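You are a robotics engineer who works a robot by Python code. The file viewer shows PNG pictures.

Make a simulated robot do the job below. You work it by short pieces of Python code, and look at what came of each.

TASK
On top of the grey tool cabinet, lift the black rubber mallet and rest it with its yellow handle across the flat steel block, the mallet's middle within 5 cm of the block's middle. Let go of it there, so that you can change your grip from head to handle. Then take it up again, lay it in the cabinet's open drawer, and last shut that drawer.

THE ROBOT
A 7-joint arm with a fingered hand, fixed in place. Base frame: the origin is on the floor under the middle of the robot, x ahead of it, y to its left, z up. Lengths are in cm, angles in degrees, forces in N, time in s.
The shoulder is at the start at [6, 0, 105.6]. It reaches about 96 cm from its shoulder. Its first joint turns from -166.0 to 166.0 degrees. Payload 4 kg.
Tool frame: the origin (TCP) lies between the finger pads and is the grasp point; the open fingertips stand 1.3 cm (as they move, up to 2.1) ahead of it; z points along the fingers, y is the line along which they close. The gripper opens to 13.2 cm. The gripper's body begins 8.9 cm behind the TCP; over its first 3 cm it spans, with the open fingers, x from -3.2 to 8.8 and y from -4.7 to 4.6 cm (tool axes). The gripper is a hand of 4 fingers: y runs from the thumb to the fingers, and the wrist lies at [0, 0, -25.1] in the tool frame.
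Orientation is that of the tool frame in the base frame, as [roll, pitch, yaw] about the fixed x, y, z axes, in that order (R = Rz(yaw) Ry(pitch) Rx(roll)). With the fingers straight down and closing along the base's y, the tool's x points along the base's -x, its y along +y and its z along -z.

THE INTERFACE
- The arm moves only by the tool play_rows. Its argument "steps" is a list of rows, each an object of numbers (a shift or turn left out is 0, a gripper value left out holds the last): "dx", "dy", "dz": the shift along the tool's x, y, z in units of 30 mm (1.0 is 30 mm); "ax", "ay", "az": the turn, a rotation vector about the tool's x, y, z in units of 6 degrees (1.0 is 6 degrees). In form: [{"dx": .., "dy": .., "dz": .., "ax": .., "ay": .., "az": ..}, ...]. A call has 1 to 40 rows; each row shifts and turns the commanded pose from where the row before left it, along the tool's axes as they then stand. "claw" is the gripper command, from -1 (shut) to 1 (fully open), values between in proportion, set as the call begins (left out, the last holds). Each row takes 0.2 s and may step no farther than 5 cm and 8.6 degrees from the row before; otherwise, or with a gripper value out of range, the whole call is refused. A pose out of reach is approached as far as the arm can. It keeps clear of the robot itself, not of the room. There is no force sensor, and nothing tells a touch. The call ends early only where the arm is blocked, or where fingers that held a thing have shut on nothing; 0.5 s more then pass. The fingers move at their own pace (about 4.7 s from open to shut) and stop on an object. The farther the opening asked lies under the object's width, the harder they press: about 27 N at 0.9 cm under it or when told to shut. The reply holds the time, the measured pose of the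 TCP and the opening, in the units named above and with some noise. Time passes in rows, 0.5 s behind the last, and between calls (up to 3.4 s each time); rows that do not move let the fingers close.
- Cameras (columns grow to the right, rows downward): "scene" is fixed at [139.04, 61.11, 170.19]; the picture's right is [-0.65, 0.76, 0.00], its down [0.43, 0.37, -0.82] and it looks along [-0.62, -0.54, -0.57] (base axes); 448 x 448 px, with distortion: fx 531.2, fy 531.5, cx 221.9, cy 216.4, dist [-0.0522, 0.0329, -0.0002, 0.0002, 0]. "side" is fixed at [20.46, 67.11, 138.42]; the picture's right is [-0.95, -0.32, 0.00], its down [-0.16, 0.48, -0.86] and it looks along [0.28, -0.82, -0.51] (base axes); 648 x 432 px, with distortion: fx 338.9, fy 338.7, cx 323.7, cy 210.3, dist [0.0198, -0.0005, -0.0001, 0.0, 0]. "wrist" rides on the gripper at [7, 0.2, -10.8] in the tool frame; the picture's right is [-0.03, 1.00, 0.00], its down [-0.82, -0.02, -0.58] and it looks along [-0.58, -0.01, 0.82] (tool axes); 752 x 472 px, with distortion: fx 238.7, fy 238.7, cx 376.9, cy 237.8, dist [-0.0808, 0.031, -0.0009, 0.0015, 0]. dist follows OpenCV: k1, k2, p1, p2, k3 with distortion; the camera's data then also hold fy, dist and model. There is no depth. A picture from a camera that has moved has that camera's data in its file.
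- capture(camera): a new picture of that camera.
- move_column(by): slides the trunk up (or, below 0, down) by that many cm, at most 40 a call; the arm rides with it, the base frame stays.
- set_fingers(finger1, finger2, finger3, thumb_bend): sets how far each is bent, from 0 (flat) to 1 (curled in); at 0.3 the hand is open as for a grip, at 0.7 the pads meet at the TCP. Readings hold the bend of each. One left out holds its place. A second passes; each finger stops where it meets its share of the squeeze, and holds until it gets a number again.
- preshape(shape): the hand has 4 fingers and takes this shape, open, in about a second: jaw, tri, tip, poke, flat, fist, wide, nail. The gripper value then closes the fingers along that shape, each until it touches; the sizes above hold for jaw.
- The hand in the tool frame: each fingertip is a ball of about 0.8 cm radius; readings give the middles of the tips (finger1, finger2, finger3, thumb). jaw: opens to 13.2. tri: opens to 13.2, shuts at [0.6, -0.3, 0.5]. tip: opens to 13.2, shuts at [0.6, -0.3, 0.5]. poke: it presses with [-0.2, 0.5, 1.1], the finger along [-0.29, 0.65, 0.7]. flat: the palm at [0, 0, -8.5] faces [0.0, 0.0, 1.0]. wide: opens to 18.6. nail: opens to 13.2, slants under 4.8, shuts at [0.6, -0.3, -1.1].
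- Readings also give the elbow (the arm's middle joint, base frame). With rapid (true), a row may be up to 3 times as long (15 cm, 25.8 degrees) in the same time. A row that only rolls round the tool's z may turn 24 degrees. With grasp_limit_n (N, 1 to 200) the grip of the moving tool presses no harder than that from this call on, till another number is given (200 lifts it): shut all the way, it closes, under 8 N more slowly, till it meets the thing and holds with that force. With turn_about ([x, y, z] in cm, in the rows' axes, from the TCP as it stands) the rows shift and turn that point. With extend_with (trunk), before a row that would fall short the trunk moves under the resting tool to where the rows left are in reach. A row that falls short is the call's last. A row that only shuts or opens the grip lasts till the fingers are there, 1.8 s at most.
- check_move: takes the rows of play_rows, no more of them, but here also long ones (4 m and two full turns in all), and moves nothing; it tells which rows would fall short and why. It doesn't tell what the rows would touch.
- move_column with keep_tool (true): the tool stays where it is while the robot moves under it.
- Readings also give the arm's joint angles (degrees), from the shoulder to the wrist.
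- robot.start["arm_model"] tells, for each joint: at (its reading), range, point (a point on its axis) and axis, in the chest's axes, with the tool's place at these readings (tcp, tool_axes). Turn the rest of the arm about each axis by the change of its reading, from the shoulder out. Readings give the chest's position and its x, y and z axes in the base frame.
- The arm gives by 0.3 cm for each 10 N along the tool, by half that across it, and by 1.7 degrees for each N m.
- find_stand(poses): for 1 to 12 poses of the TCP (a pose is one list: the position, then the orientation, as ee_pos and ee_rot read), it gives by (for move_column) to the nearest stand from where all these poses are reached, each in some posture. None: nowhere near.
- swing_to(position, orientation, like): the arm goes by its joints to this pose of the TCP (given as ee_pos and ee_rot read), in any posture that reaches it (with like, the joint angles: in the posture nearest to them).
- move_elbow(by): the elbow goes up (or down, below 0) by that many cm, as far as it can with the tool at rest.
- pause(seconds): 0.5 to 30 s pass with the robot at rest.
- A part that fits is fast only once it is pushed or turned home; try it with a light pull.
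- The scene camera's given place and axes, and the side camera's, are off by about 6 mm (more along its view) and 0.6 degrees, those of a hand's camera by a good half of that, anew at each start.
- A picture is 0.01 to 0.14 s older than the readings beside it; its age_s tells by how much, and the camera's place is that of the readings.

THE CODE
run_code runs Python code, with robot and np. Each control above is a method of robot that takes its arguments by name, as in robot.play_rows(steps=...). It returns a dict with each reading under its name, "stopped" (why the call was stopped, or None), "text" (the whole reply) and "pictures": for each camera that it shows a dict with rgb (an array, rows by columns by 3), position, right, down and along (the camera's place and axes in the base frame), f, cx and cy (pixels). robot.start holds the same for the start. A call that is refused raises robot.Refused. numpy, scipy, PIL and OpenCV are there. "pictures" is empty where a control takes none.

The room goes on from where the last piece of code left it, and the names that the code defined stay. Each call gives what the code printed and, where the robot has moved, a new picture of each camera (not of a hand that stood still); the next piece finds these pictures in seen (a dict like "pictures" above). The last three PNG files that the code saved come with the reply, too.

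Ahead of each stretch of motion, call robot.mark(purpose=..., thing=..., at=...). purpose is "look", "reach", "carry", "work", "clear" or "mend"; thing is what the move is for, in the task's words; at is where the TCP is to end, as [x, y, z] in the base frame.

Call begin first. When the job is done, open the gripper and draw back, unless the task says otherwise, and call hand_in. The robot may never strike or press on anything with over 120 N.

Request:
begin()

```text
The code runs in /workdir/runs/start0.
time: 0.0
ee_pos: [44.84, 12.86, 120.53]
ee_rot: [180.0, 0.0, 180.0]
finger_gap: 13.19
shape: jaw
bend: [0.3, 0.3, 0.3, 0.3]
fingertips: [[1.82, 7.37, 0.47], [-1.79, 7.45, 0.5], [-1.83, -7.42, 0.43], [1.8, -7.41, 0.51]]
joint angles: [-8.8, 6.5, 11.0, 83.5, -1.2, 90.2, -70.2]
elbow: [13.69, 1.84, 141.92]
trunk travel left (down, up): [-50.1, 8.9]
chest position: [0.01, 0.02, 105.55]
chest axes: [[1.0, 0.0, -0.0001], [0.0, 1.0, -0.0001], [0.0001, 0.0001, 1.0]]
at 0 s; pictures: scene, wrist, side
```

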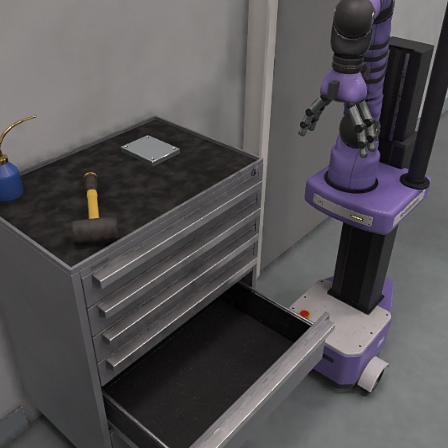

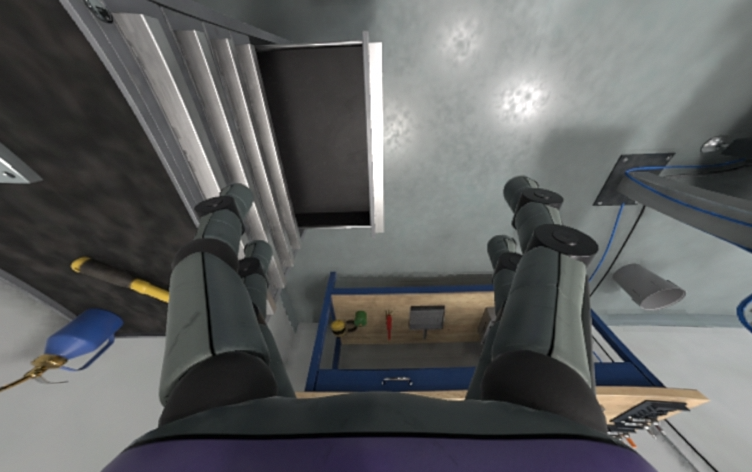

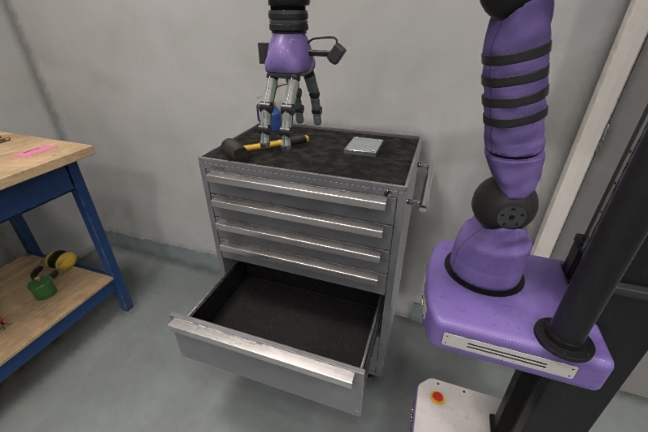

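```python
import cv2, os
from PIL import Image
print(os.getcwd(), os.listdir('.'))
print(robot.start.keys())
for k,v in robot.start.items():
    if k not in('pictures',): print(k, v)
P0=robot.start['pictures']
for k,v in P0.items():
    print(k,{a:(b if a!='rgb' else b.shape) for a,b in v.items()})
def up(rgb,name,s=3,box=None):
    im=Image.fromarray(rgb)
    if box: im=im.crop(box)
    im=im.resize((im.width*s,im.height*s),Image.BICUBIC); im.save(name)
up(P0['scene']['rgb'],'scene.png',3); up(P0['side']['rgb'],'side.png',3,(150,80,480,432)); up(P0['wrist']['rgb'],'wrist.png',3,(0,0,420,400))
```

```text
/workdir/runs/start0 ['now.json', '.link', '.new', '.mark', '.shown', 'printed.txt', 'pics']
dict_keys(['stopped', 'text', 'time', 'ee_pos', 'ee_rot', 'finger_gap', 'shape', 'bend', 'fingertips', 'joint angles', 'elbow', 'trunk travel left (down, up)', 'chest position', 'chest axes', 'pictures', 'arm_model'])
stopped None
text time: 0.0
ee_pos: [44.84, 12.86, 120.53]
ee_rot: [180.0, 0.0, 180.0]
finger_gap: 13.19
shape: jaw
bend: [0.3, 0.3, 0.3, 0.3]
fingertips: [[1.82, 7.37, 0.47], [-1.79, 7.45, 0.5], [-1.83, -7.42, 0.43], [1.8, -7.41, 0.51]]
joint angles: [-8.8, 6.5, 11.0, 83.5, -1.2, 90.2, -70.2]
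elbow: [13.69, 1.84, 141.92]
trunk travel left (down, up): [-50.1, 8.9]
chest position: [0.01, 0.02, 105.55]
chest axes: [[1.0, 0.0, -0.0001], [0.0, 1.0, -0.0001], [0.0001, 0.0001, 1.0]]
time 0.0
ee_pos [44.84, 12.86, 120.53]
ee_rot [180.0, 0.0, 180.0]
finger_gap 13.19
shape jaw
bend [0.3, 0.3, 0.3, 0.3]
fingertips [[1.82, 7.37, 0.47], [-1.79, 7.45, 0.5], [-1.83, -7.42, 0.43], [1.8, -7.41, 0.51]]
joint angles [-8.8, 6.5, 11.0, 83.5, -1.2, 90.2, -70.2]
elbow [13.69, 1.84, 141.92]
trunk travel left (down, up) [-50.1, 8.9]
chest position [0.01, 0.02, 105.55]
chest axes [[1.0, 0.0, -0.0001], [0.0, 1.0, -0.0001], [0.0001, 0.0001, 1.0]]
arm_model {'at': [-8.81, 6.47, 11.0, 83.47, -1.23, 90.17, -70.24], 'range': [[-164.0, 164.0], [-84.0, 118.0], [-147.0, 147.0], [2.0, 147.0], [-164.0, 164.0], [-115.0, 115.0], [-172.0, 172.0]], 'point': [[5.99, 0.0, -16.54], [5.98, -0.01, 0.02], [7.22, 0.18, 11.04], [13.6, 1.9, 36.33], [23.57, 5.39, 40.12], [44.71, 12.98, 40.19], [44.72, 12.98, 33.19]], 'axis': [[0.0001, 0.0001, -1.0], [-0.1532, 0.9882, 0.0], [0.1112, 0.0172, 0.9936], [-0.3378, 0.941, 0.0215], [0.9412, 0.3378, 0.0032], [-0.3378, 0.9412, 0.0001], [0.0002, 0.0001, -1.0]], 'slides': [False, False, False, False, False, False, False], 'tcp': [44.72, 12.98, 15.05], 'tool_axes': [[-1.0, 0.0002, -0.0002], [0.0002, 1.0, 0.0001], [0.0002, 0.0001, -1.0]]}
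scene {'position': array([139.04,  61.11, 170.19]), 'right': array([-0.6532,  0.7571,  0.    ]), 'down': array([ 0.4284,  0.3696, -0.8245]), 'along': array([-0.6243, -0.5386, -0.5658]), 'f': 531.2, 'cx': 221.9, 'cy': 216.4, 'fy': 531.5, 'dist': array([-0.0522,  0.0329, -0.0002,  0.0002,  0.    ]), 'model': 'radial', 'age_s': 0.033, 'rgb': (448, 448, 3)}
wrist {'position': array([ 37.84,  13.13, 131.46]), 'right': array([ 0.0259,  0.9997, -0.    ]), 'down': array([ 0.816 , -0.0211,  0.5777]), 'along': array([ 0.5775, -0.015 , -0.8163]), 'f': 238.7, 'cx': 376.9, 'cy': 237.8, 'fy': 238.7, 'dist': array([-0.0808,  0.031 , -0.0009,  0.0015,  0.    ]), 'model': 'radial', 'age_s': 0.03, 'rgb': (472, 752, 3)}
side {'position': array([ 20.46,  67.11, 138.42]), 'right': array([-0.9469, -0.3215,  0.    ]), 'down': array([-0.1629,  0.4797, -0.8622]), 'along': array([ 0.2772, -0.8164, -0.5066]), 'f': 338.9, 'cx': 323.7, 'cy': 210.3, 'fy': 338.7, 'dist': array([ 0.0198, -0.0005, -0.0001,  0.    ,  0.    ]), 'model': 'radial', 'age_s': 0.038, 'rgb': (432, 648, 3)}
at 0 s; pictures: scene.png, side.png, wrist.png
```

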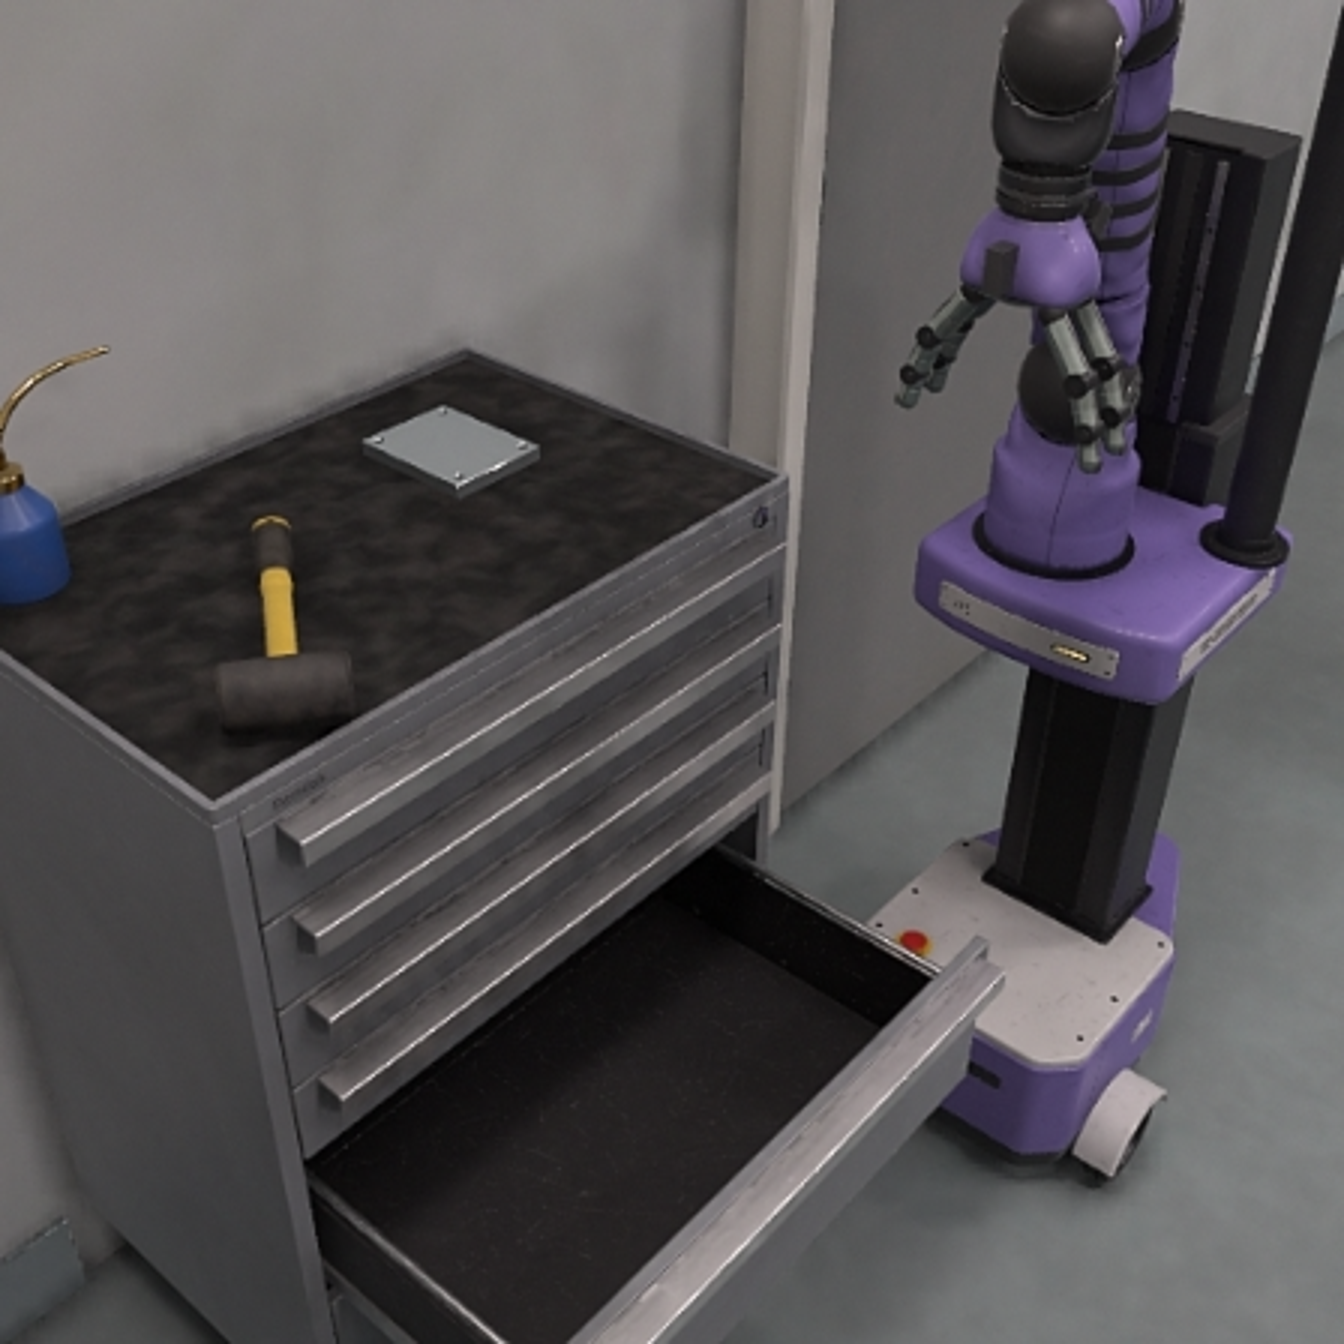

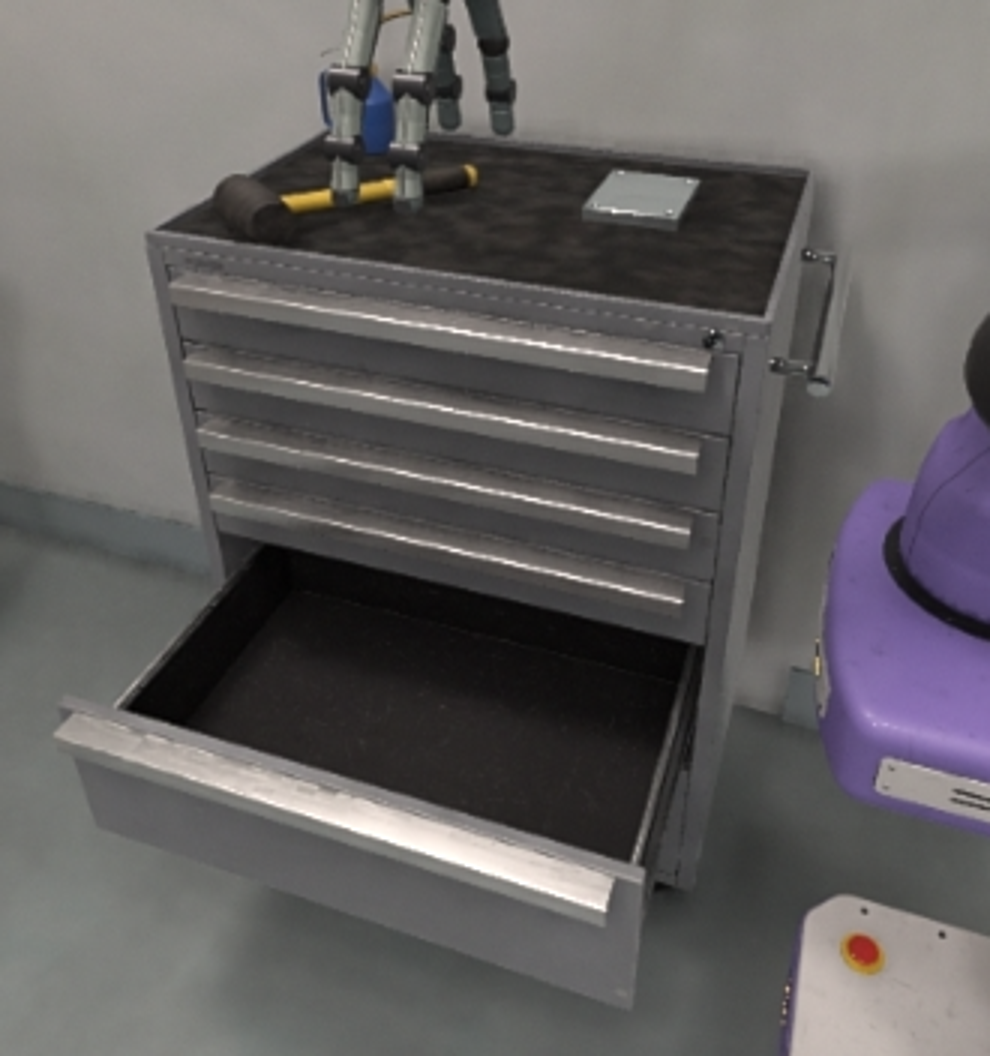

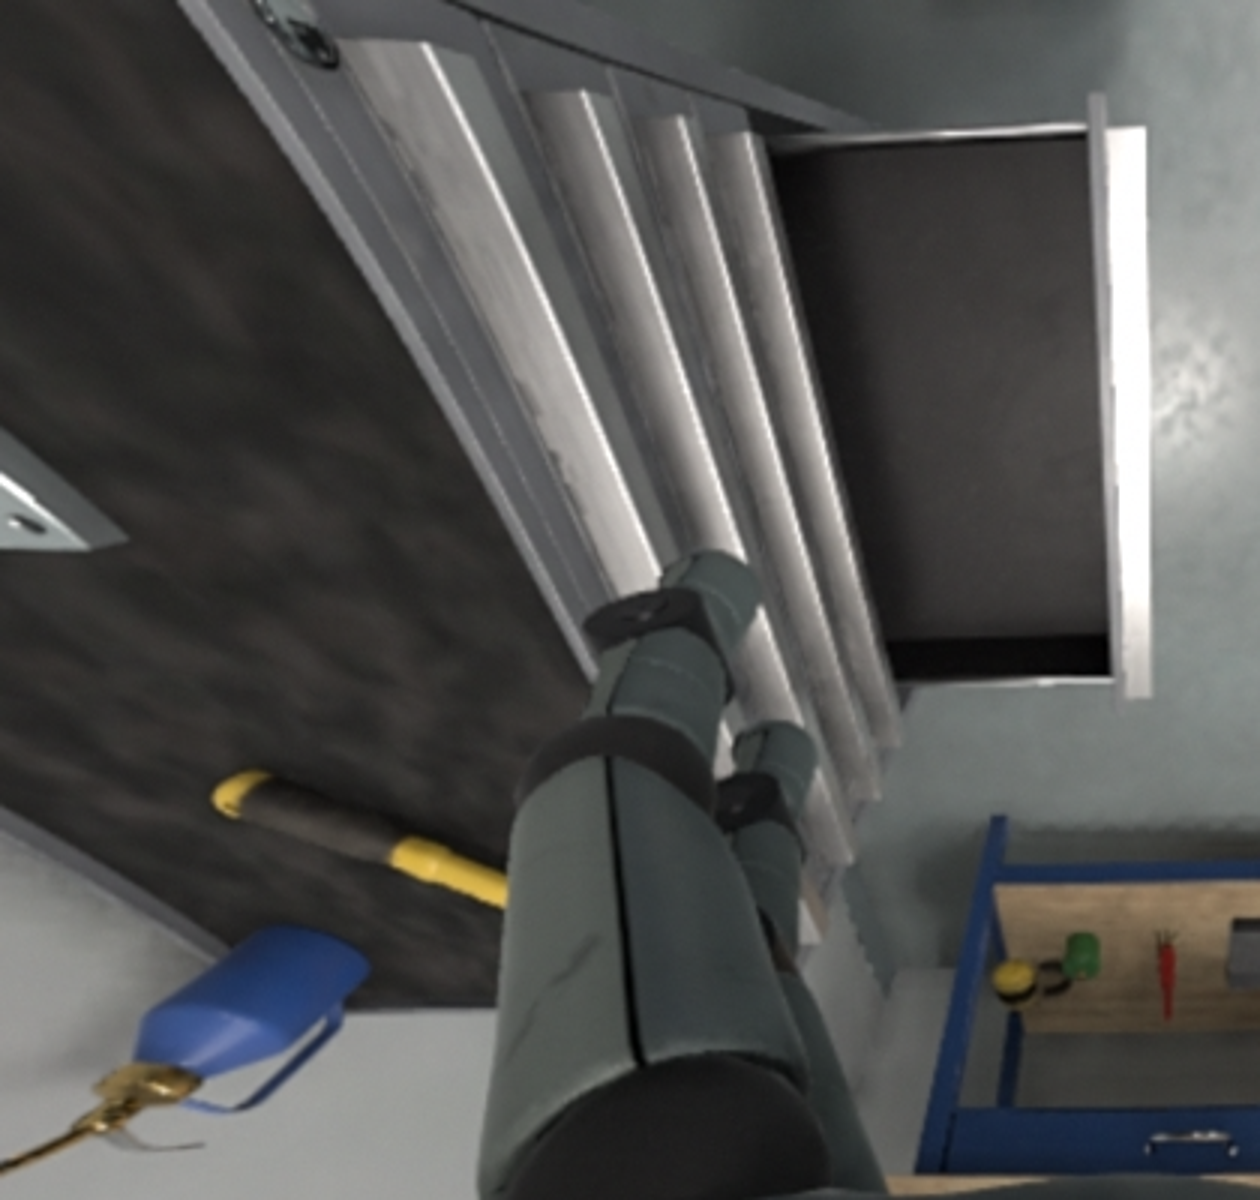

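```python
from scipy.spatial.transform import Rotation as Rot
def K(c): return np.array([[c['f'],0,c['cx']],[0,c.get('fy',c['f']),c['cy']],[0,0,1.]])
def Rc(c): return np.stack([c['right'],c['down'],c['along']],1)
def ray(c,uv):
    p=cv2.undistortPoints(np.array([[uv]],float),K(c),np.array(c['dist'],float))[0,0]
    d=Rc(c)@np.array([p[0],p[1],1]); return np.array(c['position'],float),d/np.linalg.norm(d)
def proj(c,P):
    P=np.atleast_2d(np.array(P,float)); Q=(P-c['position'])@Rc(c)
    uv,_=cv2.projectPoints(Q,np.zeros(3),np.zeros(3),K(c),np.array(c['dist'],float)); return uv[:,0]
def tri(*obs):
    A=np.zeros((3,3));b=np.zeros(3);rs=[]
    for c,uv in obs:
        o,d=ray(c,uv);M=np.eye(3)-np.outer(d,d);A+=M;b+=M@o;rs.append((o,M))
    P=np.linalg.solve(A,b); return P.round(2),[round(float(np.linalg.norm(M@(P-o))),2) for o,M in rs]
def onz(c,uv,z):
    o,d=ray(c,uv); return (o+d*(z-o[2])/d[2]).round(2)
def px(X,Y,s=3,o=(0,0)): return ((X+.5)/s-.5+o[0],(Y+.5)/s-.5+o[1])
S,D,W=P0['scene'],P0['side'],P0['wrist']
s=lambda X,Y:(S,px(X,Y)); d=lambda X,Y:(D,px(X,Y,3,(150,80))); w=lambda X,Y:(W,px(X,Y))
pts={'top front +x':(s(216,808),d(148,234)),'top front -x':(s(787,477),d(769,321)),'top back -x':(s(467,349),d(810,171)),
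'blk +x+y':(s(459,488),d(583,208),w(88,547)),'blk -x+y':(s(540,447),d(678,219)),'blk -x-y':(s(444,405),d(700,180)),'blk +x-y':(s(363,441),d(611,171)),
'handle end':(s(271,521),d(474,176),w(228,795)),'grip/yellow':(s(276,577),w(400,853)),'head':(s(286,692),d(251,208)),
'drawer front top -x':(s(982,938),d(644,870),w(1097,95)),'handle -x':(s(1004,977),d(606,912),w(1144,128)),
'drawer front top +x':(d(63,698),w(1120,700))}
for k,v in pts.items(): print(k,tri(*v))
up(S['rgb'],'a.png',8,(50,120,200,260)); up(D['rgb'],'b.png',7,(200,110,400,190))
```

```text
top front +x (array([ 93.97, -20.45,  96.31]), [0.15, 0.15])
top front -x (array([ 26.12, -20.74,  95.83]), [0.29, 0.29])
top back -x (array([ 26.41, -66.04,  96.26]), [0.08, 0.08])
blk +x+y (array([ 50.2 , -41.81,  96.84]), [0.09, 0.26, 0.19])
blk -x+y (array([ 38.93, -42.06,  96.78]), [0.13, 0.13])
blk -x-y (array([ 38.94, -56.17,  96.91]), [0.05, 0.05])
blk +x-y (array([ 50.23, -55.83,  97.07]), [0.04, 0.04])
handle end (array([ 66.78, -49.04,  97.15]), [0.42, 0.58, 0.57])
grip/yellow (array([ 72.73, -40.6 ,  97.67]), [0.13, 0.13])
head (array([ 83.55, -25.23,  98.79]), [0.0, 0.0])
drawer front top -x (array([28.79,  9.48, 54.37]), [0.75, 0.5, 0.92])
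handle -x (array([31.07, 13.55, 53.2 ]), [0.68, 0.34, 0.82])
drawer front top +x (array([89.68, 10.48, 56.26]), [0.77, 0.77])
at 0 s; pictures: a.png, b.png
```

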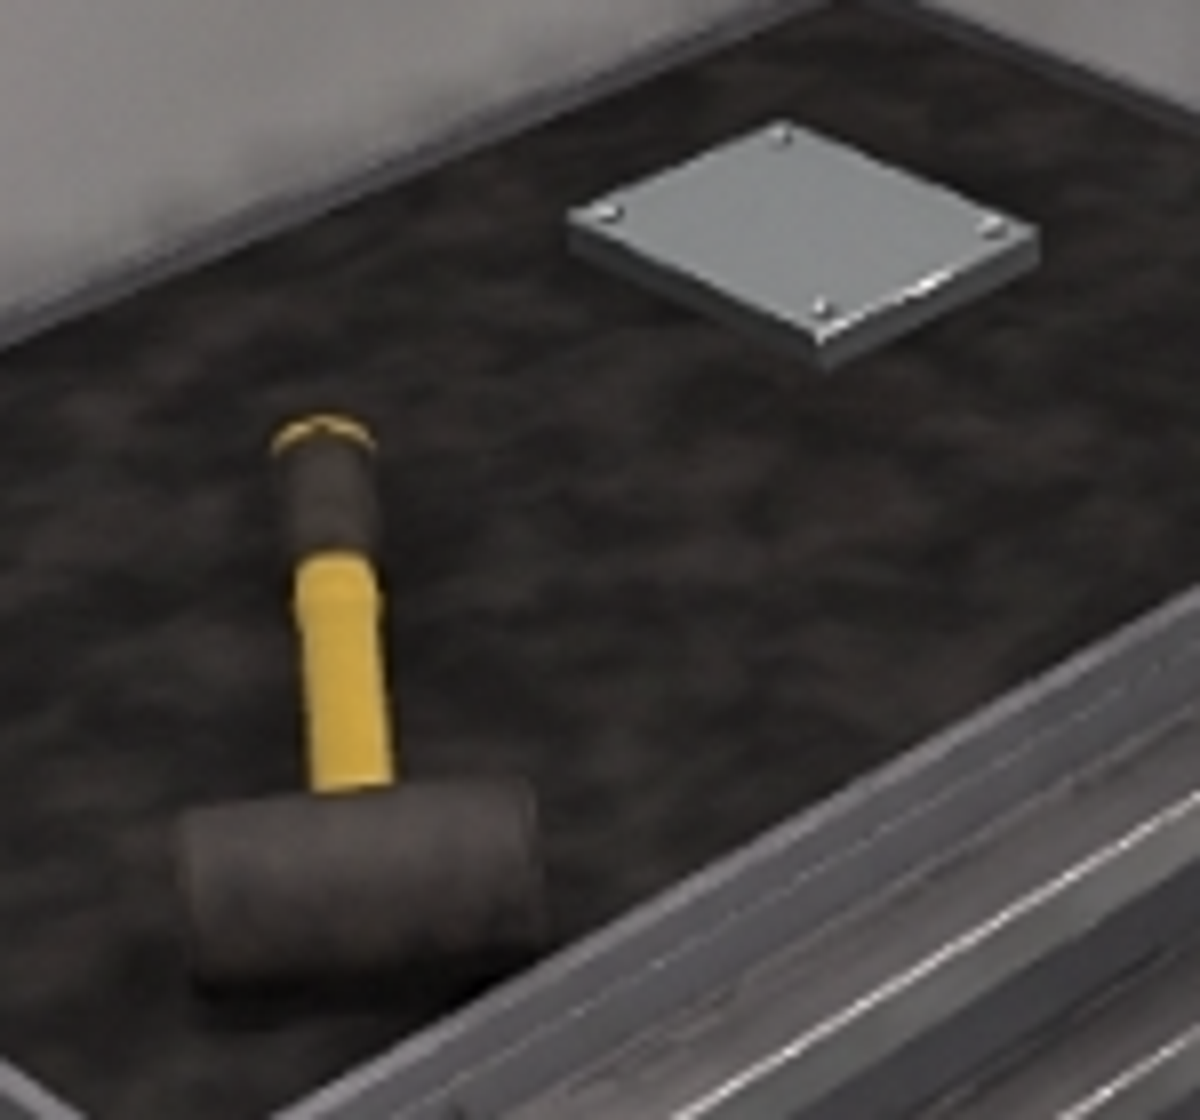

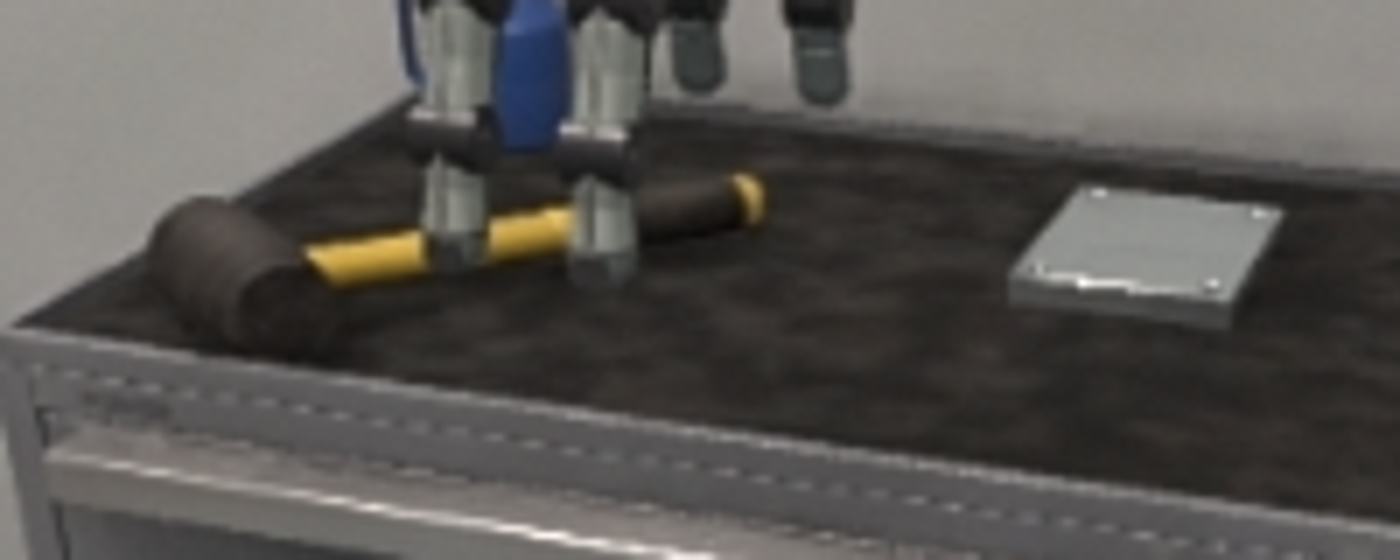

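```python
def avg(cam,n=8):
    L=[robot.capture(camera=cam) for i in range(n)]
    c=dict(L[-1]['pictures'][cam]); c['rgb']=np.mean([l['pictures'][cam]['rgb'].astype(float) for l in L],0)
    for k in('position','right','down','along'): c[k]=np.mean([l['pictures'][cam][k] for l in L],0)
    return c,L[-1]
S,r=avg('scene');D,r=avg('side');W,r=avg('wrist'); print(r['text'])
def view(c,name,s,box,g=0.6,pts=None,lines=None):
    a=(255*(np.clip(c['rgb'],0,255)/255.)**g)[box[1]:box[3],box[0]:box[2]].astype(np.float32)
    a=np.clip(cv2.resize(a,None,fx=s,fy=s,interpolation=cv2.INTER_CUBIC),0,255).astype(np.uint8).copy()
    f=lambda P:((proj(c,P)-np.array(box[:2])+.5)*s-.5)
    if lines is not None:
        for L in lines: cv2.polylines(a,[np.round(f(L)*16).astype(np.int32)],False,(0,255,0),1,cv2.LINE_AA,4)
    if pts is not None:
        for q in f(pts): cv2.circle(a,(int(round(q[0])),int(round(q[1]))),3,(255,0,0),-1)
    Image.fromarray(a).save(name)
view(S,'a.png',12,(55,160,135,255)); view(D,'b.png',12,(210,125,320,170)); view(D,'c.png',4,(160,230,440,430),0.5)
```

```text
taken
at 0 s; pictures: a.png, b.png, c.png
```

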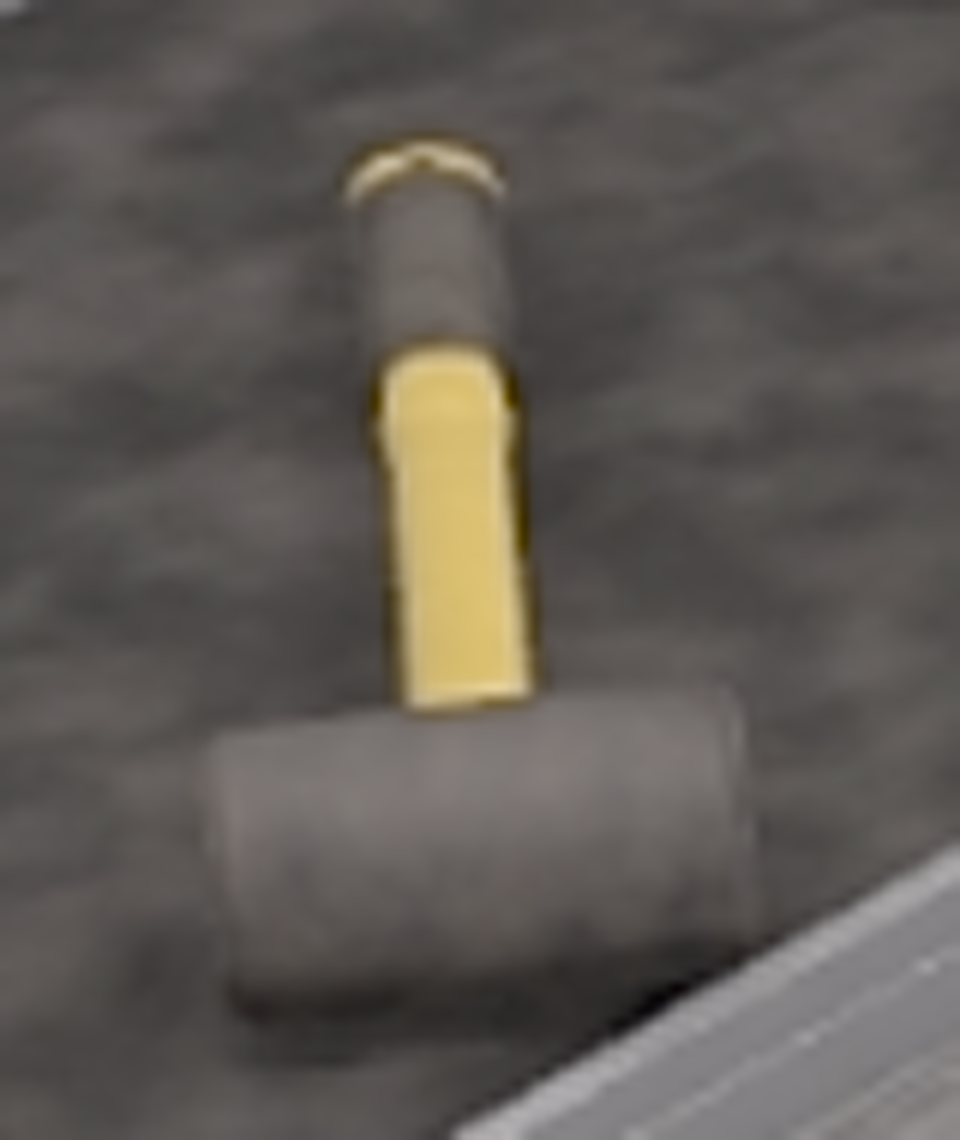

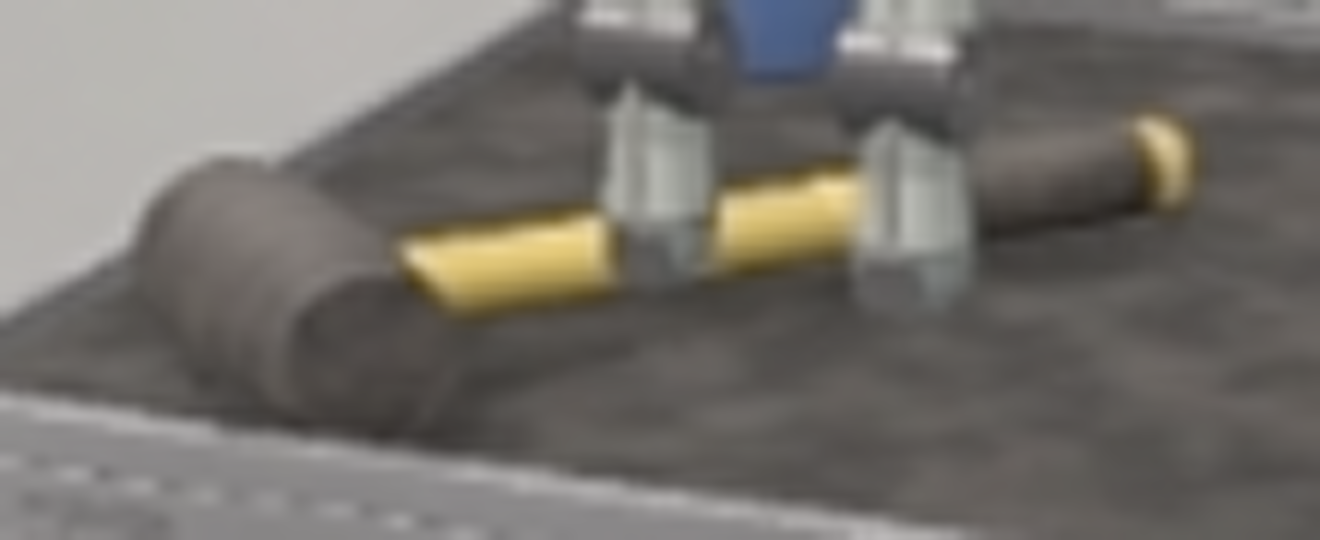

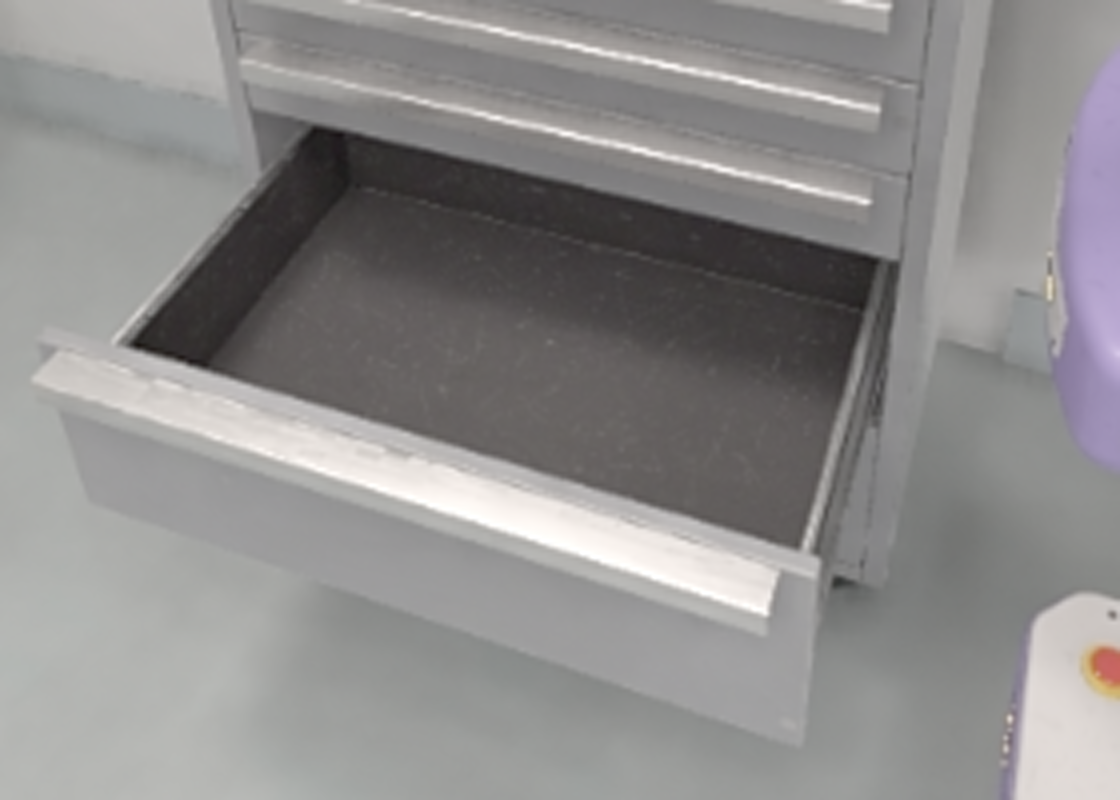

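```python
from scipy.optimize import least_squares
sa=lambda X,Y:(S,px(X,Y,12,(55,160))); db=lambda X,Y:(D,px(X,Y,12,(210,125)))
print('near face',tri(sa(752,830),db(372,358)))
print('far face',tri(sa(212,872),db(222,243)))
print('end',tri(sa(425,195),db(1165,165)))
for z in (98.2,98.6): print(z,onz(*sa(752,830),z),onz(*sa(212,872),z),onz(*sa(468,700),z))
def ang(a,b): return np.arccos(ray(*a)[1]@ray(*b)[1])
H=np.array([83.3,-26,98.4])
dS=np.linalg.norm(H-S['position']); dD=np.linalg.norm(H-D['position'])
print('dia',ang(sa(470,708),sa(492,992))*dS,'len',ang(sa(752,830),sa(212,872))*dS,'handle w',ang(sa(403,690),sa(535,682))*(dS+4),'h',ang(db(500,228),db(508,305))*dD)
AM=robot.start['arm_model']
def fk(q,h=105.55,allp=False):
    R=np.eye(3);t=np.zeros(3);ps=[]
    for i in range(7):
        p=np.array(AM['point'][i]);a=np.array(AM['axis'][i]);a=a/np.linalg.norm(a)
        ps.append(R@p+t+[0,0,h])
        Ri=Rot.from_rotvec(a*np.radians(q[i]-AM['at'][i])).as_matrix()
        t=t+R@(p-Ri@p);R=R@Ri
    P=R@np.array(AM['tcp'])+t+[0,0,h];Rt=R@np.array(AM['tool_axes']).T
    return (P,Rt,ps) if allp else (P,Rt)
print(max(np.linalg.norm(fk([0,0,0,a,0,0,0],0,True)[2][5]-[6,0,0]) for a in range(2,60)))
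for a in (2,10,20,30,40,50,60,70): print(a,np.linalg.norm(fk([0,0,0,a,0,0,0],0,True)[2][5]-[6,0,0]))
```

```text
near face (array([ 79.33, -22.51,  98.33]), [0.09, 0.09])
far face (array([ 87.54, -28.41,  98.81]), [0.1, 0.1])
end (array([ 66.82, -49.28,  96.72]), [0.04, 0.04])
98.2 [ 79.31 -22.52  98.2 ] [ 87.02 -29.34  98.2 ] [ 80.14 -30.26  98.2 ]
98.6 [ 79.64 -22.06  98.6 ] [ 87.31 -28.83  98.6 ] [ 80.47 -29.76  98.6 ]
dia 5.480875101183322 len 10.193244888554942 handle w 2.5683366762292312 h 2.1337905298642577
70.41676434624901
2 70.13626061553967
10 70.40339382202528
20 70.25647204417014
30 69.57653055100626
40 68.36879393963648
50 66.64254732309332
60 64.41107426341551
70 61.691570154569305
at 0 s; pictures: none, as the robot has not moved
```

```python
from scipy.interpolate import CubicSpline, PchipInterpolator
from scipy.spatial.transform import Slerp
def Rof(r): return Rot.from_euler('xyz',r['ee_rot'],degrees=True).as_matrix()
def eul(R): return Rot.from_matrix(R).as_euler('xyz',degrees=True).round(2).tolist()
R0=np.diag([-1.,1,-1])
def Rg(az,tilt=0,roll=0): return Rot.from_euler('z',az,degrees=True).as_matrix()@Rot.from_euler('x',roll,degrees=True).as_matrix()@Rot.from_euler('y',-tilt,degrees=True).as_matrix()@R0
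cur=robot.start
def pose(): return np.array(cur['ee_pos'],float),Rof(cur)
def plan(wps,v=3.6,w=6.5,blend=4.0,start=None,ramp=3,vend=None):
    """wps: list of (pos,R); corners are rounded; eased speed"""
    p0,Ra=start or pose()
    Ps=np.array([p0]+[np.array(a,float) for a,b in wps]); Rs=Rot.from_matrix([Ra]+[b for a,b in wps])
    seg=[max(np.linalg.norm(Ps[i+1]-Ps[i])/v,np.degrees((Rs[i].inv()*Rs[i+1]).magnitude())/w,1e-3) for i in range(len(wps))]
    T=np.r_[0,np.cumsum(seg)]; sl=Slerp(T,Rs); L=T[-1]
    n=max(2,int(np.ceil(L+ramp-1))) if L>1 else max(2,int(np.ceil(2*np.sqrt(L*ramp))))
    while True:
        k=np.arange(n)+.5; sp=np.minimum(1,np.minimum(k/ramp,(n-k)/(vend or ramp)))
        if sp.sum()>=L: break
        n+=1
    ts=np.cumsum(sp)/sp.sum()*L; out=[]
    for t in ts:
        hw=max(0,min(blend/v,t,L-t)); tt=np.clip(t+np.linspace(-hw,hw,15),0,L)
        out.append((np.array([np.interp(tt,T,Ps[:,j]).mean() for j in range(3)]),sl(tt).mean().as_matrix()))
    rows=[];p,R=p0,Ra
    for q,Q in out:
        dd=R.T@(q-p)/3; a=np.degrees(Rot.from_matrix(R.T@Q).as_rotvec())/6
        rows.append(dict(zip(('dx','dy','dz','ax','ay','az'),[float(round(x,5)) for x in np.r_[dd,a]]))); p,R=q,Q
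    return rows,out
def play(rows,**k):
    global cur
    cur=robot.play_rows(steps=rows,**k); print(cur['text']); print('stopped',cur['stopped']); return cur
H=np.array([83.3,-25.7,98.4]); az=-35.
ua=np.array([np.cos(np.radians(az)),np.sin(np.radians(az)),0]); Z=np.array([0,0,1.])
R1=Rg(az,47); print(R1.round(2))
G1=H-3.1*ua+0.25*Z-1.3*R1[:,2]; PG1=G1-5*R1[:,2]+2.5*Z; print(G1,PG1)
rows,out=plan([(PG1,R1)]); print(len(rows)); print(robot.check_move(steps=rows)['text'])
R2=Rg(-90,47); G2=np.array([55.5,-49+4.05,99.5])
seq=[(PG1,R1),(G1,R1),(G1+6*Z,R1),(G2+6*Z,R2),(G2,R2),(G2+8*Z,R2),([48,-49,106],R0),([48,-49,99],R0),([48,-49,106],R0),([50,-4,106],R0)]
def longrows(seq,start=None):
    p,R=start or pose();rows=[]
    for q,Q in seq:
        q=np.array(q,float);dd=R.T@(q-p)/3; a=np.degrees(Rot.from_matrix(R.T@Q).as_rotvec())/6
        rows.append(dict(zip(('dx','dy','dz','ax','ay','az'),map(float,np.r_[dd,a])))); p,R=q,Q
    return rows
print(robot.check_move(steps=longrows(seq)))
print(robot.find_stand(poses=[list(map(float,p))+eul(R) for p,R in seq]))
```

```text
[[-0.56  0.57  0.6 ]
 [ 0.39  0.82 -0.42]
 [-0.73  0.   -0.68]]
[ 79.98181182 -23.37657962  99.53659787] [ 76.98636242 -21.27914337 105.44658967]
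17
every row is in reach
fingertips at the last pose, as now bent (base frame): [[80.4, -14.6, 103.9], [82.4, -16.0, 106.5], [73.9, -28.1, 106.5], [71.9, -26.7, 103.9]]
{'stopped': None, 'text': 'every row is in reach\nfingertips at the last pose, as now bent (base frame): [[48.1, 3.5, 105.6], [51.7, 3.5, 105.6], [51.7, -11.3, 105.6], [48.1, -11.3, 105.6]]', 'every row is in reach': '', 'fingertips at the last pose, as now bent (base frame)': [[48.1, 3.5, 105.6], [51.7, 3.5, 105.6], [51.7, -11.3, 105.6], [48.1, -11.3, 105.6]], 'pictures': {}}
{'stopped': None, 'text': 'by: None', 'by': None, 'pictures': {}}
at 0 s; pictures: scene, wrist, side
```

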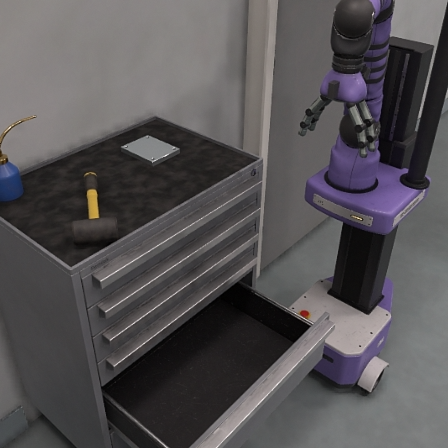

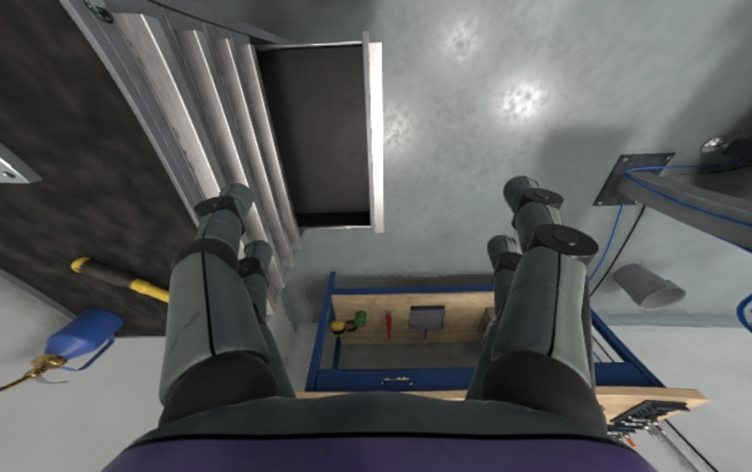

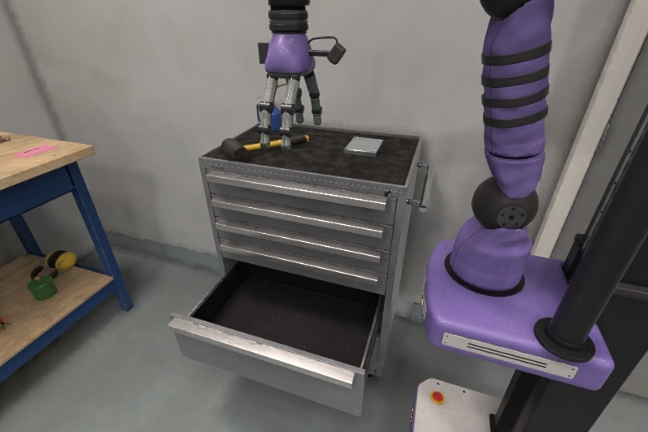

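```python
for p,R in seq: print(np.round(p,1),eul(R),robot.find_stand(poses=[list(map(float,p))+eul(R)])['by'],np.linalg.norm(np.array(p)-25.1*R[:,2]-[6,0,105.55]).round(1))
robot.mark(purpose='reach',thing='black rubber mallet',at=[float(x) for x in G1])
rows,out=plan([(PG1,R1)])
play(rows,claw=0.45)
```

```text
[ 77.  -21.3 105.4] [-180.0, 47.0, 145.0] 0.0 59.5
[ 80.  -23.4  99.5] [-180.0, 47.0, 145.0] 0.0 61.3
[ 80.  -23.4 105.5] [-180.0, 47.0, 145.0] 0.0 62.7
[ 55.5 -45.  105.5] [-180.0, 47.0, 90.0] 0.0 58.7
[ 55.5 -45.   99.5] [-180.0, 47.0, 90.0] 0.0 57.3
[ 55.5 -45.  107.5] [-180.0, 47.0, 90.0] 0.0 59.3
[ 48 -49 106] [180.0, 0.0, 180.0] None 69.4
[ 48 -49  99] [180.0, 0.0, 180.0] None 67.1
[ 48 -49 106] [180.0, 0.0, 180.0] None 69.4
[ 50  -4 106] [180.0, 0.0, 180.0] 0.0 51.0
time: 3.9
ee_pos: [76.79, -21.16, 105.35]
ee_rot: [179.7, 47.1, 144.7]
finger_gap: 9.28
shape: jaw
bend: [0.41, 0.41, 0.41, 0.42]
fingertips: [[1.82, 5.41, 0.56], [-1.84, 5.48, 0.43], [-1.81, -5.56, 0.49], [1.8, -5.61, 0.52]]
joint angles: [2.3, 37.4, -14.0, 77.8, -23.7, 23.8, -46.8]
elbow: [31.57, -1.81, 132.71]
joints allow a turn about the tool's z of: [280.0, -150.0]
trunk travel left (down, up): [-50.1, 8.9]
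chest position: [0.01, 0.02, 105.54]
chest axes: [[1.0, 0.0, -0.0002], [0.0, 1.0, -0.0001], [0.0002, 0.0001, 1.0]]
stopped None
at 4 s; pictures: scene, wrist, side
```

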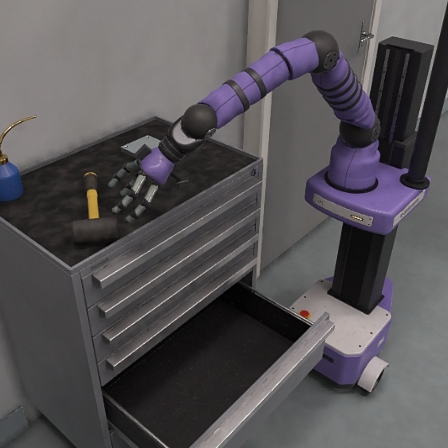

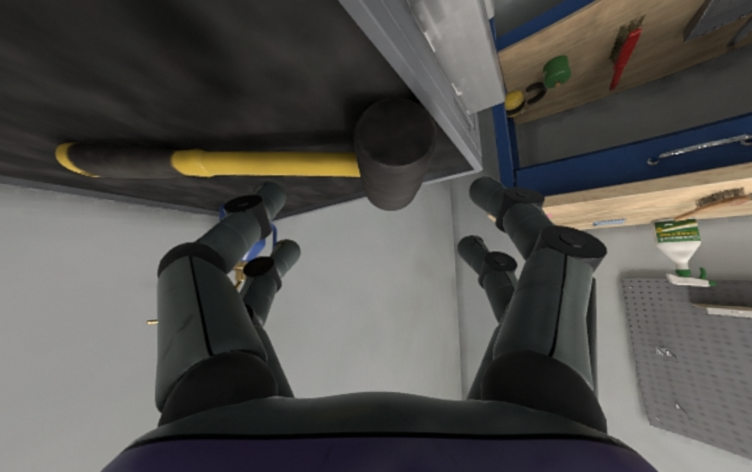

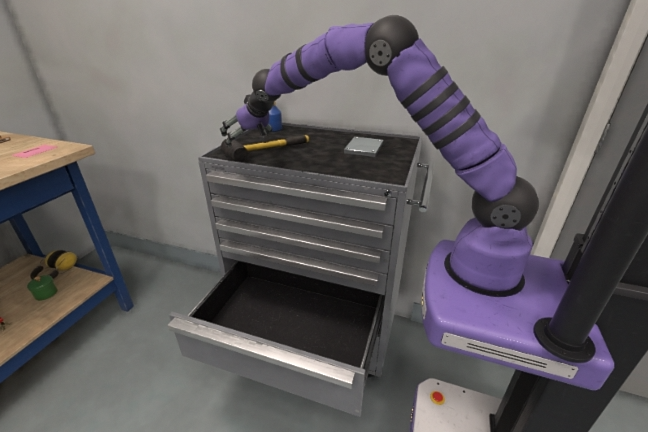

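```python
S1,_=avg('scene',6);D1,_=avg('side',6);W1,_=avg('wrist',6)
print(W1['position'],W1['along'],[robot.capture(camera='wrist')['pictures']['wrist']['position'] for i in range(3)])
def circ(c,n,r,m=40):
    n=np.array(n,float)/np.linalg.norm(n);a=np.cross(n,[0.01,0.02,1]);a/=np.linalg.norm(a);b=np.cross(n,a)
    t=np.linspace(0,2*np.pi,m);return np.array(c)+r*(np.outer(np.cos(t),a)+np.outer(np.sin(t),b))
def tips(r=None):
    r=r or cur; return np.array(r['ee_pos'])+np.array(r['fingertips'])@Rof(r).T
def tipl(c): return [circ(t,t-c['position'],0.8) for t in tips()]
def headl(H,ua,r=2.8,l=5.1): return [circ(H-l*ua,ua,r),circ(H+l*ua,ua,r)]
E=np.array([66.82,-49.28,96.72])
view(W1,'a.png',3,(40,40,540,300),0.55,lines=headl(H,ua)+tipl(W1)+[np.linspace(H,E,10)])
view(S1,'b.png',10,(60,160,180,260),0.6,lines=headl(H,ua)+tipl(S1))
view(D1,'c.png',12,(210,105,320,170),0.6,lines=headl(H,ua)+tipl(D1))
```

```text
[ 66.56 -13.92 107.74] [ 0.8029 -0.5807 -0.1348] [array([ 66.56, -13.92, 107.74]), array([ 66.56, -13.92, 107.74]), array([ 66.56, -13.92, 107.74])]
at 4 s; pictures: a.png, b.png, c.png
```

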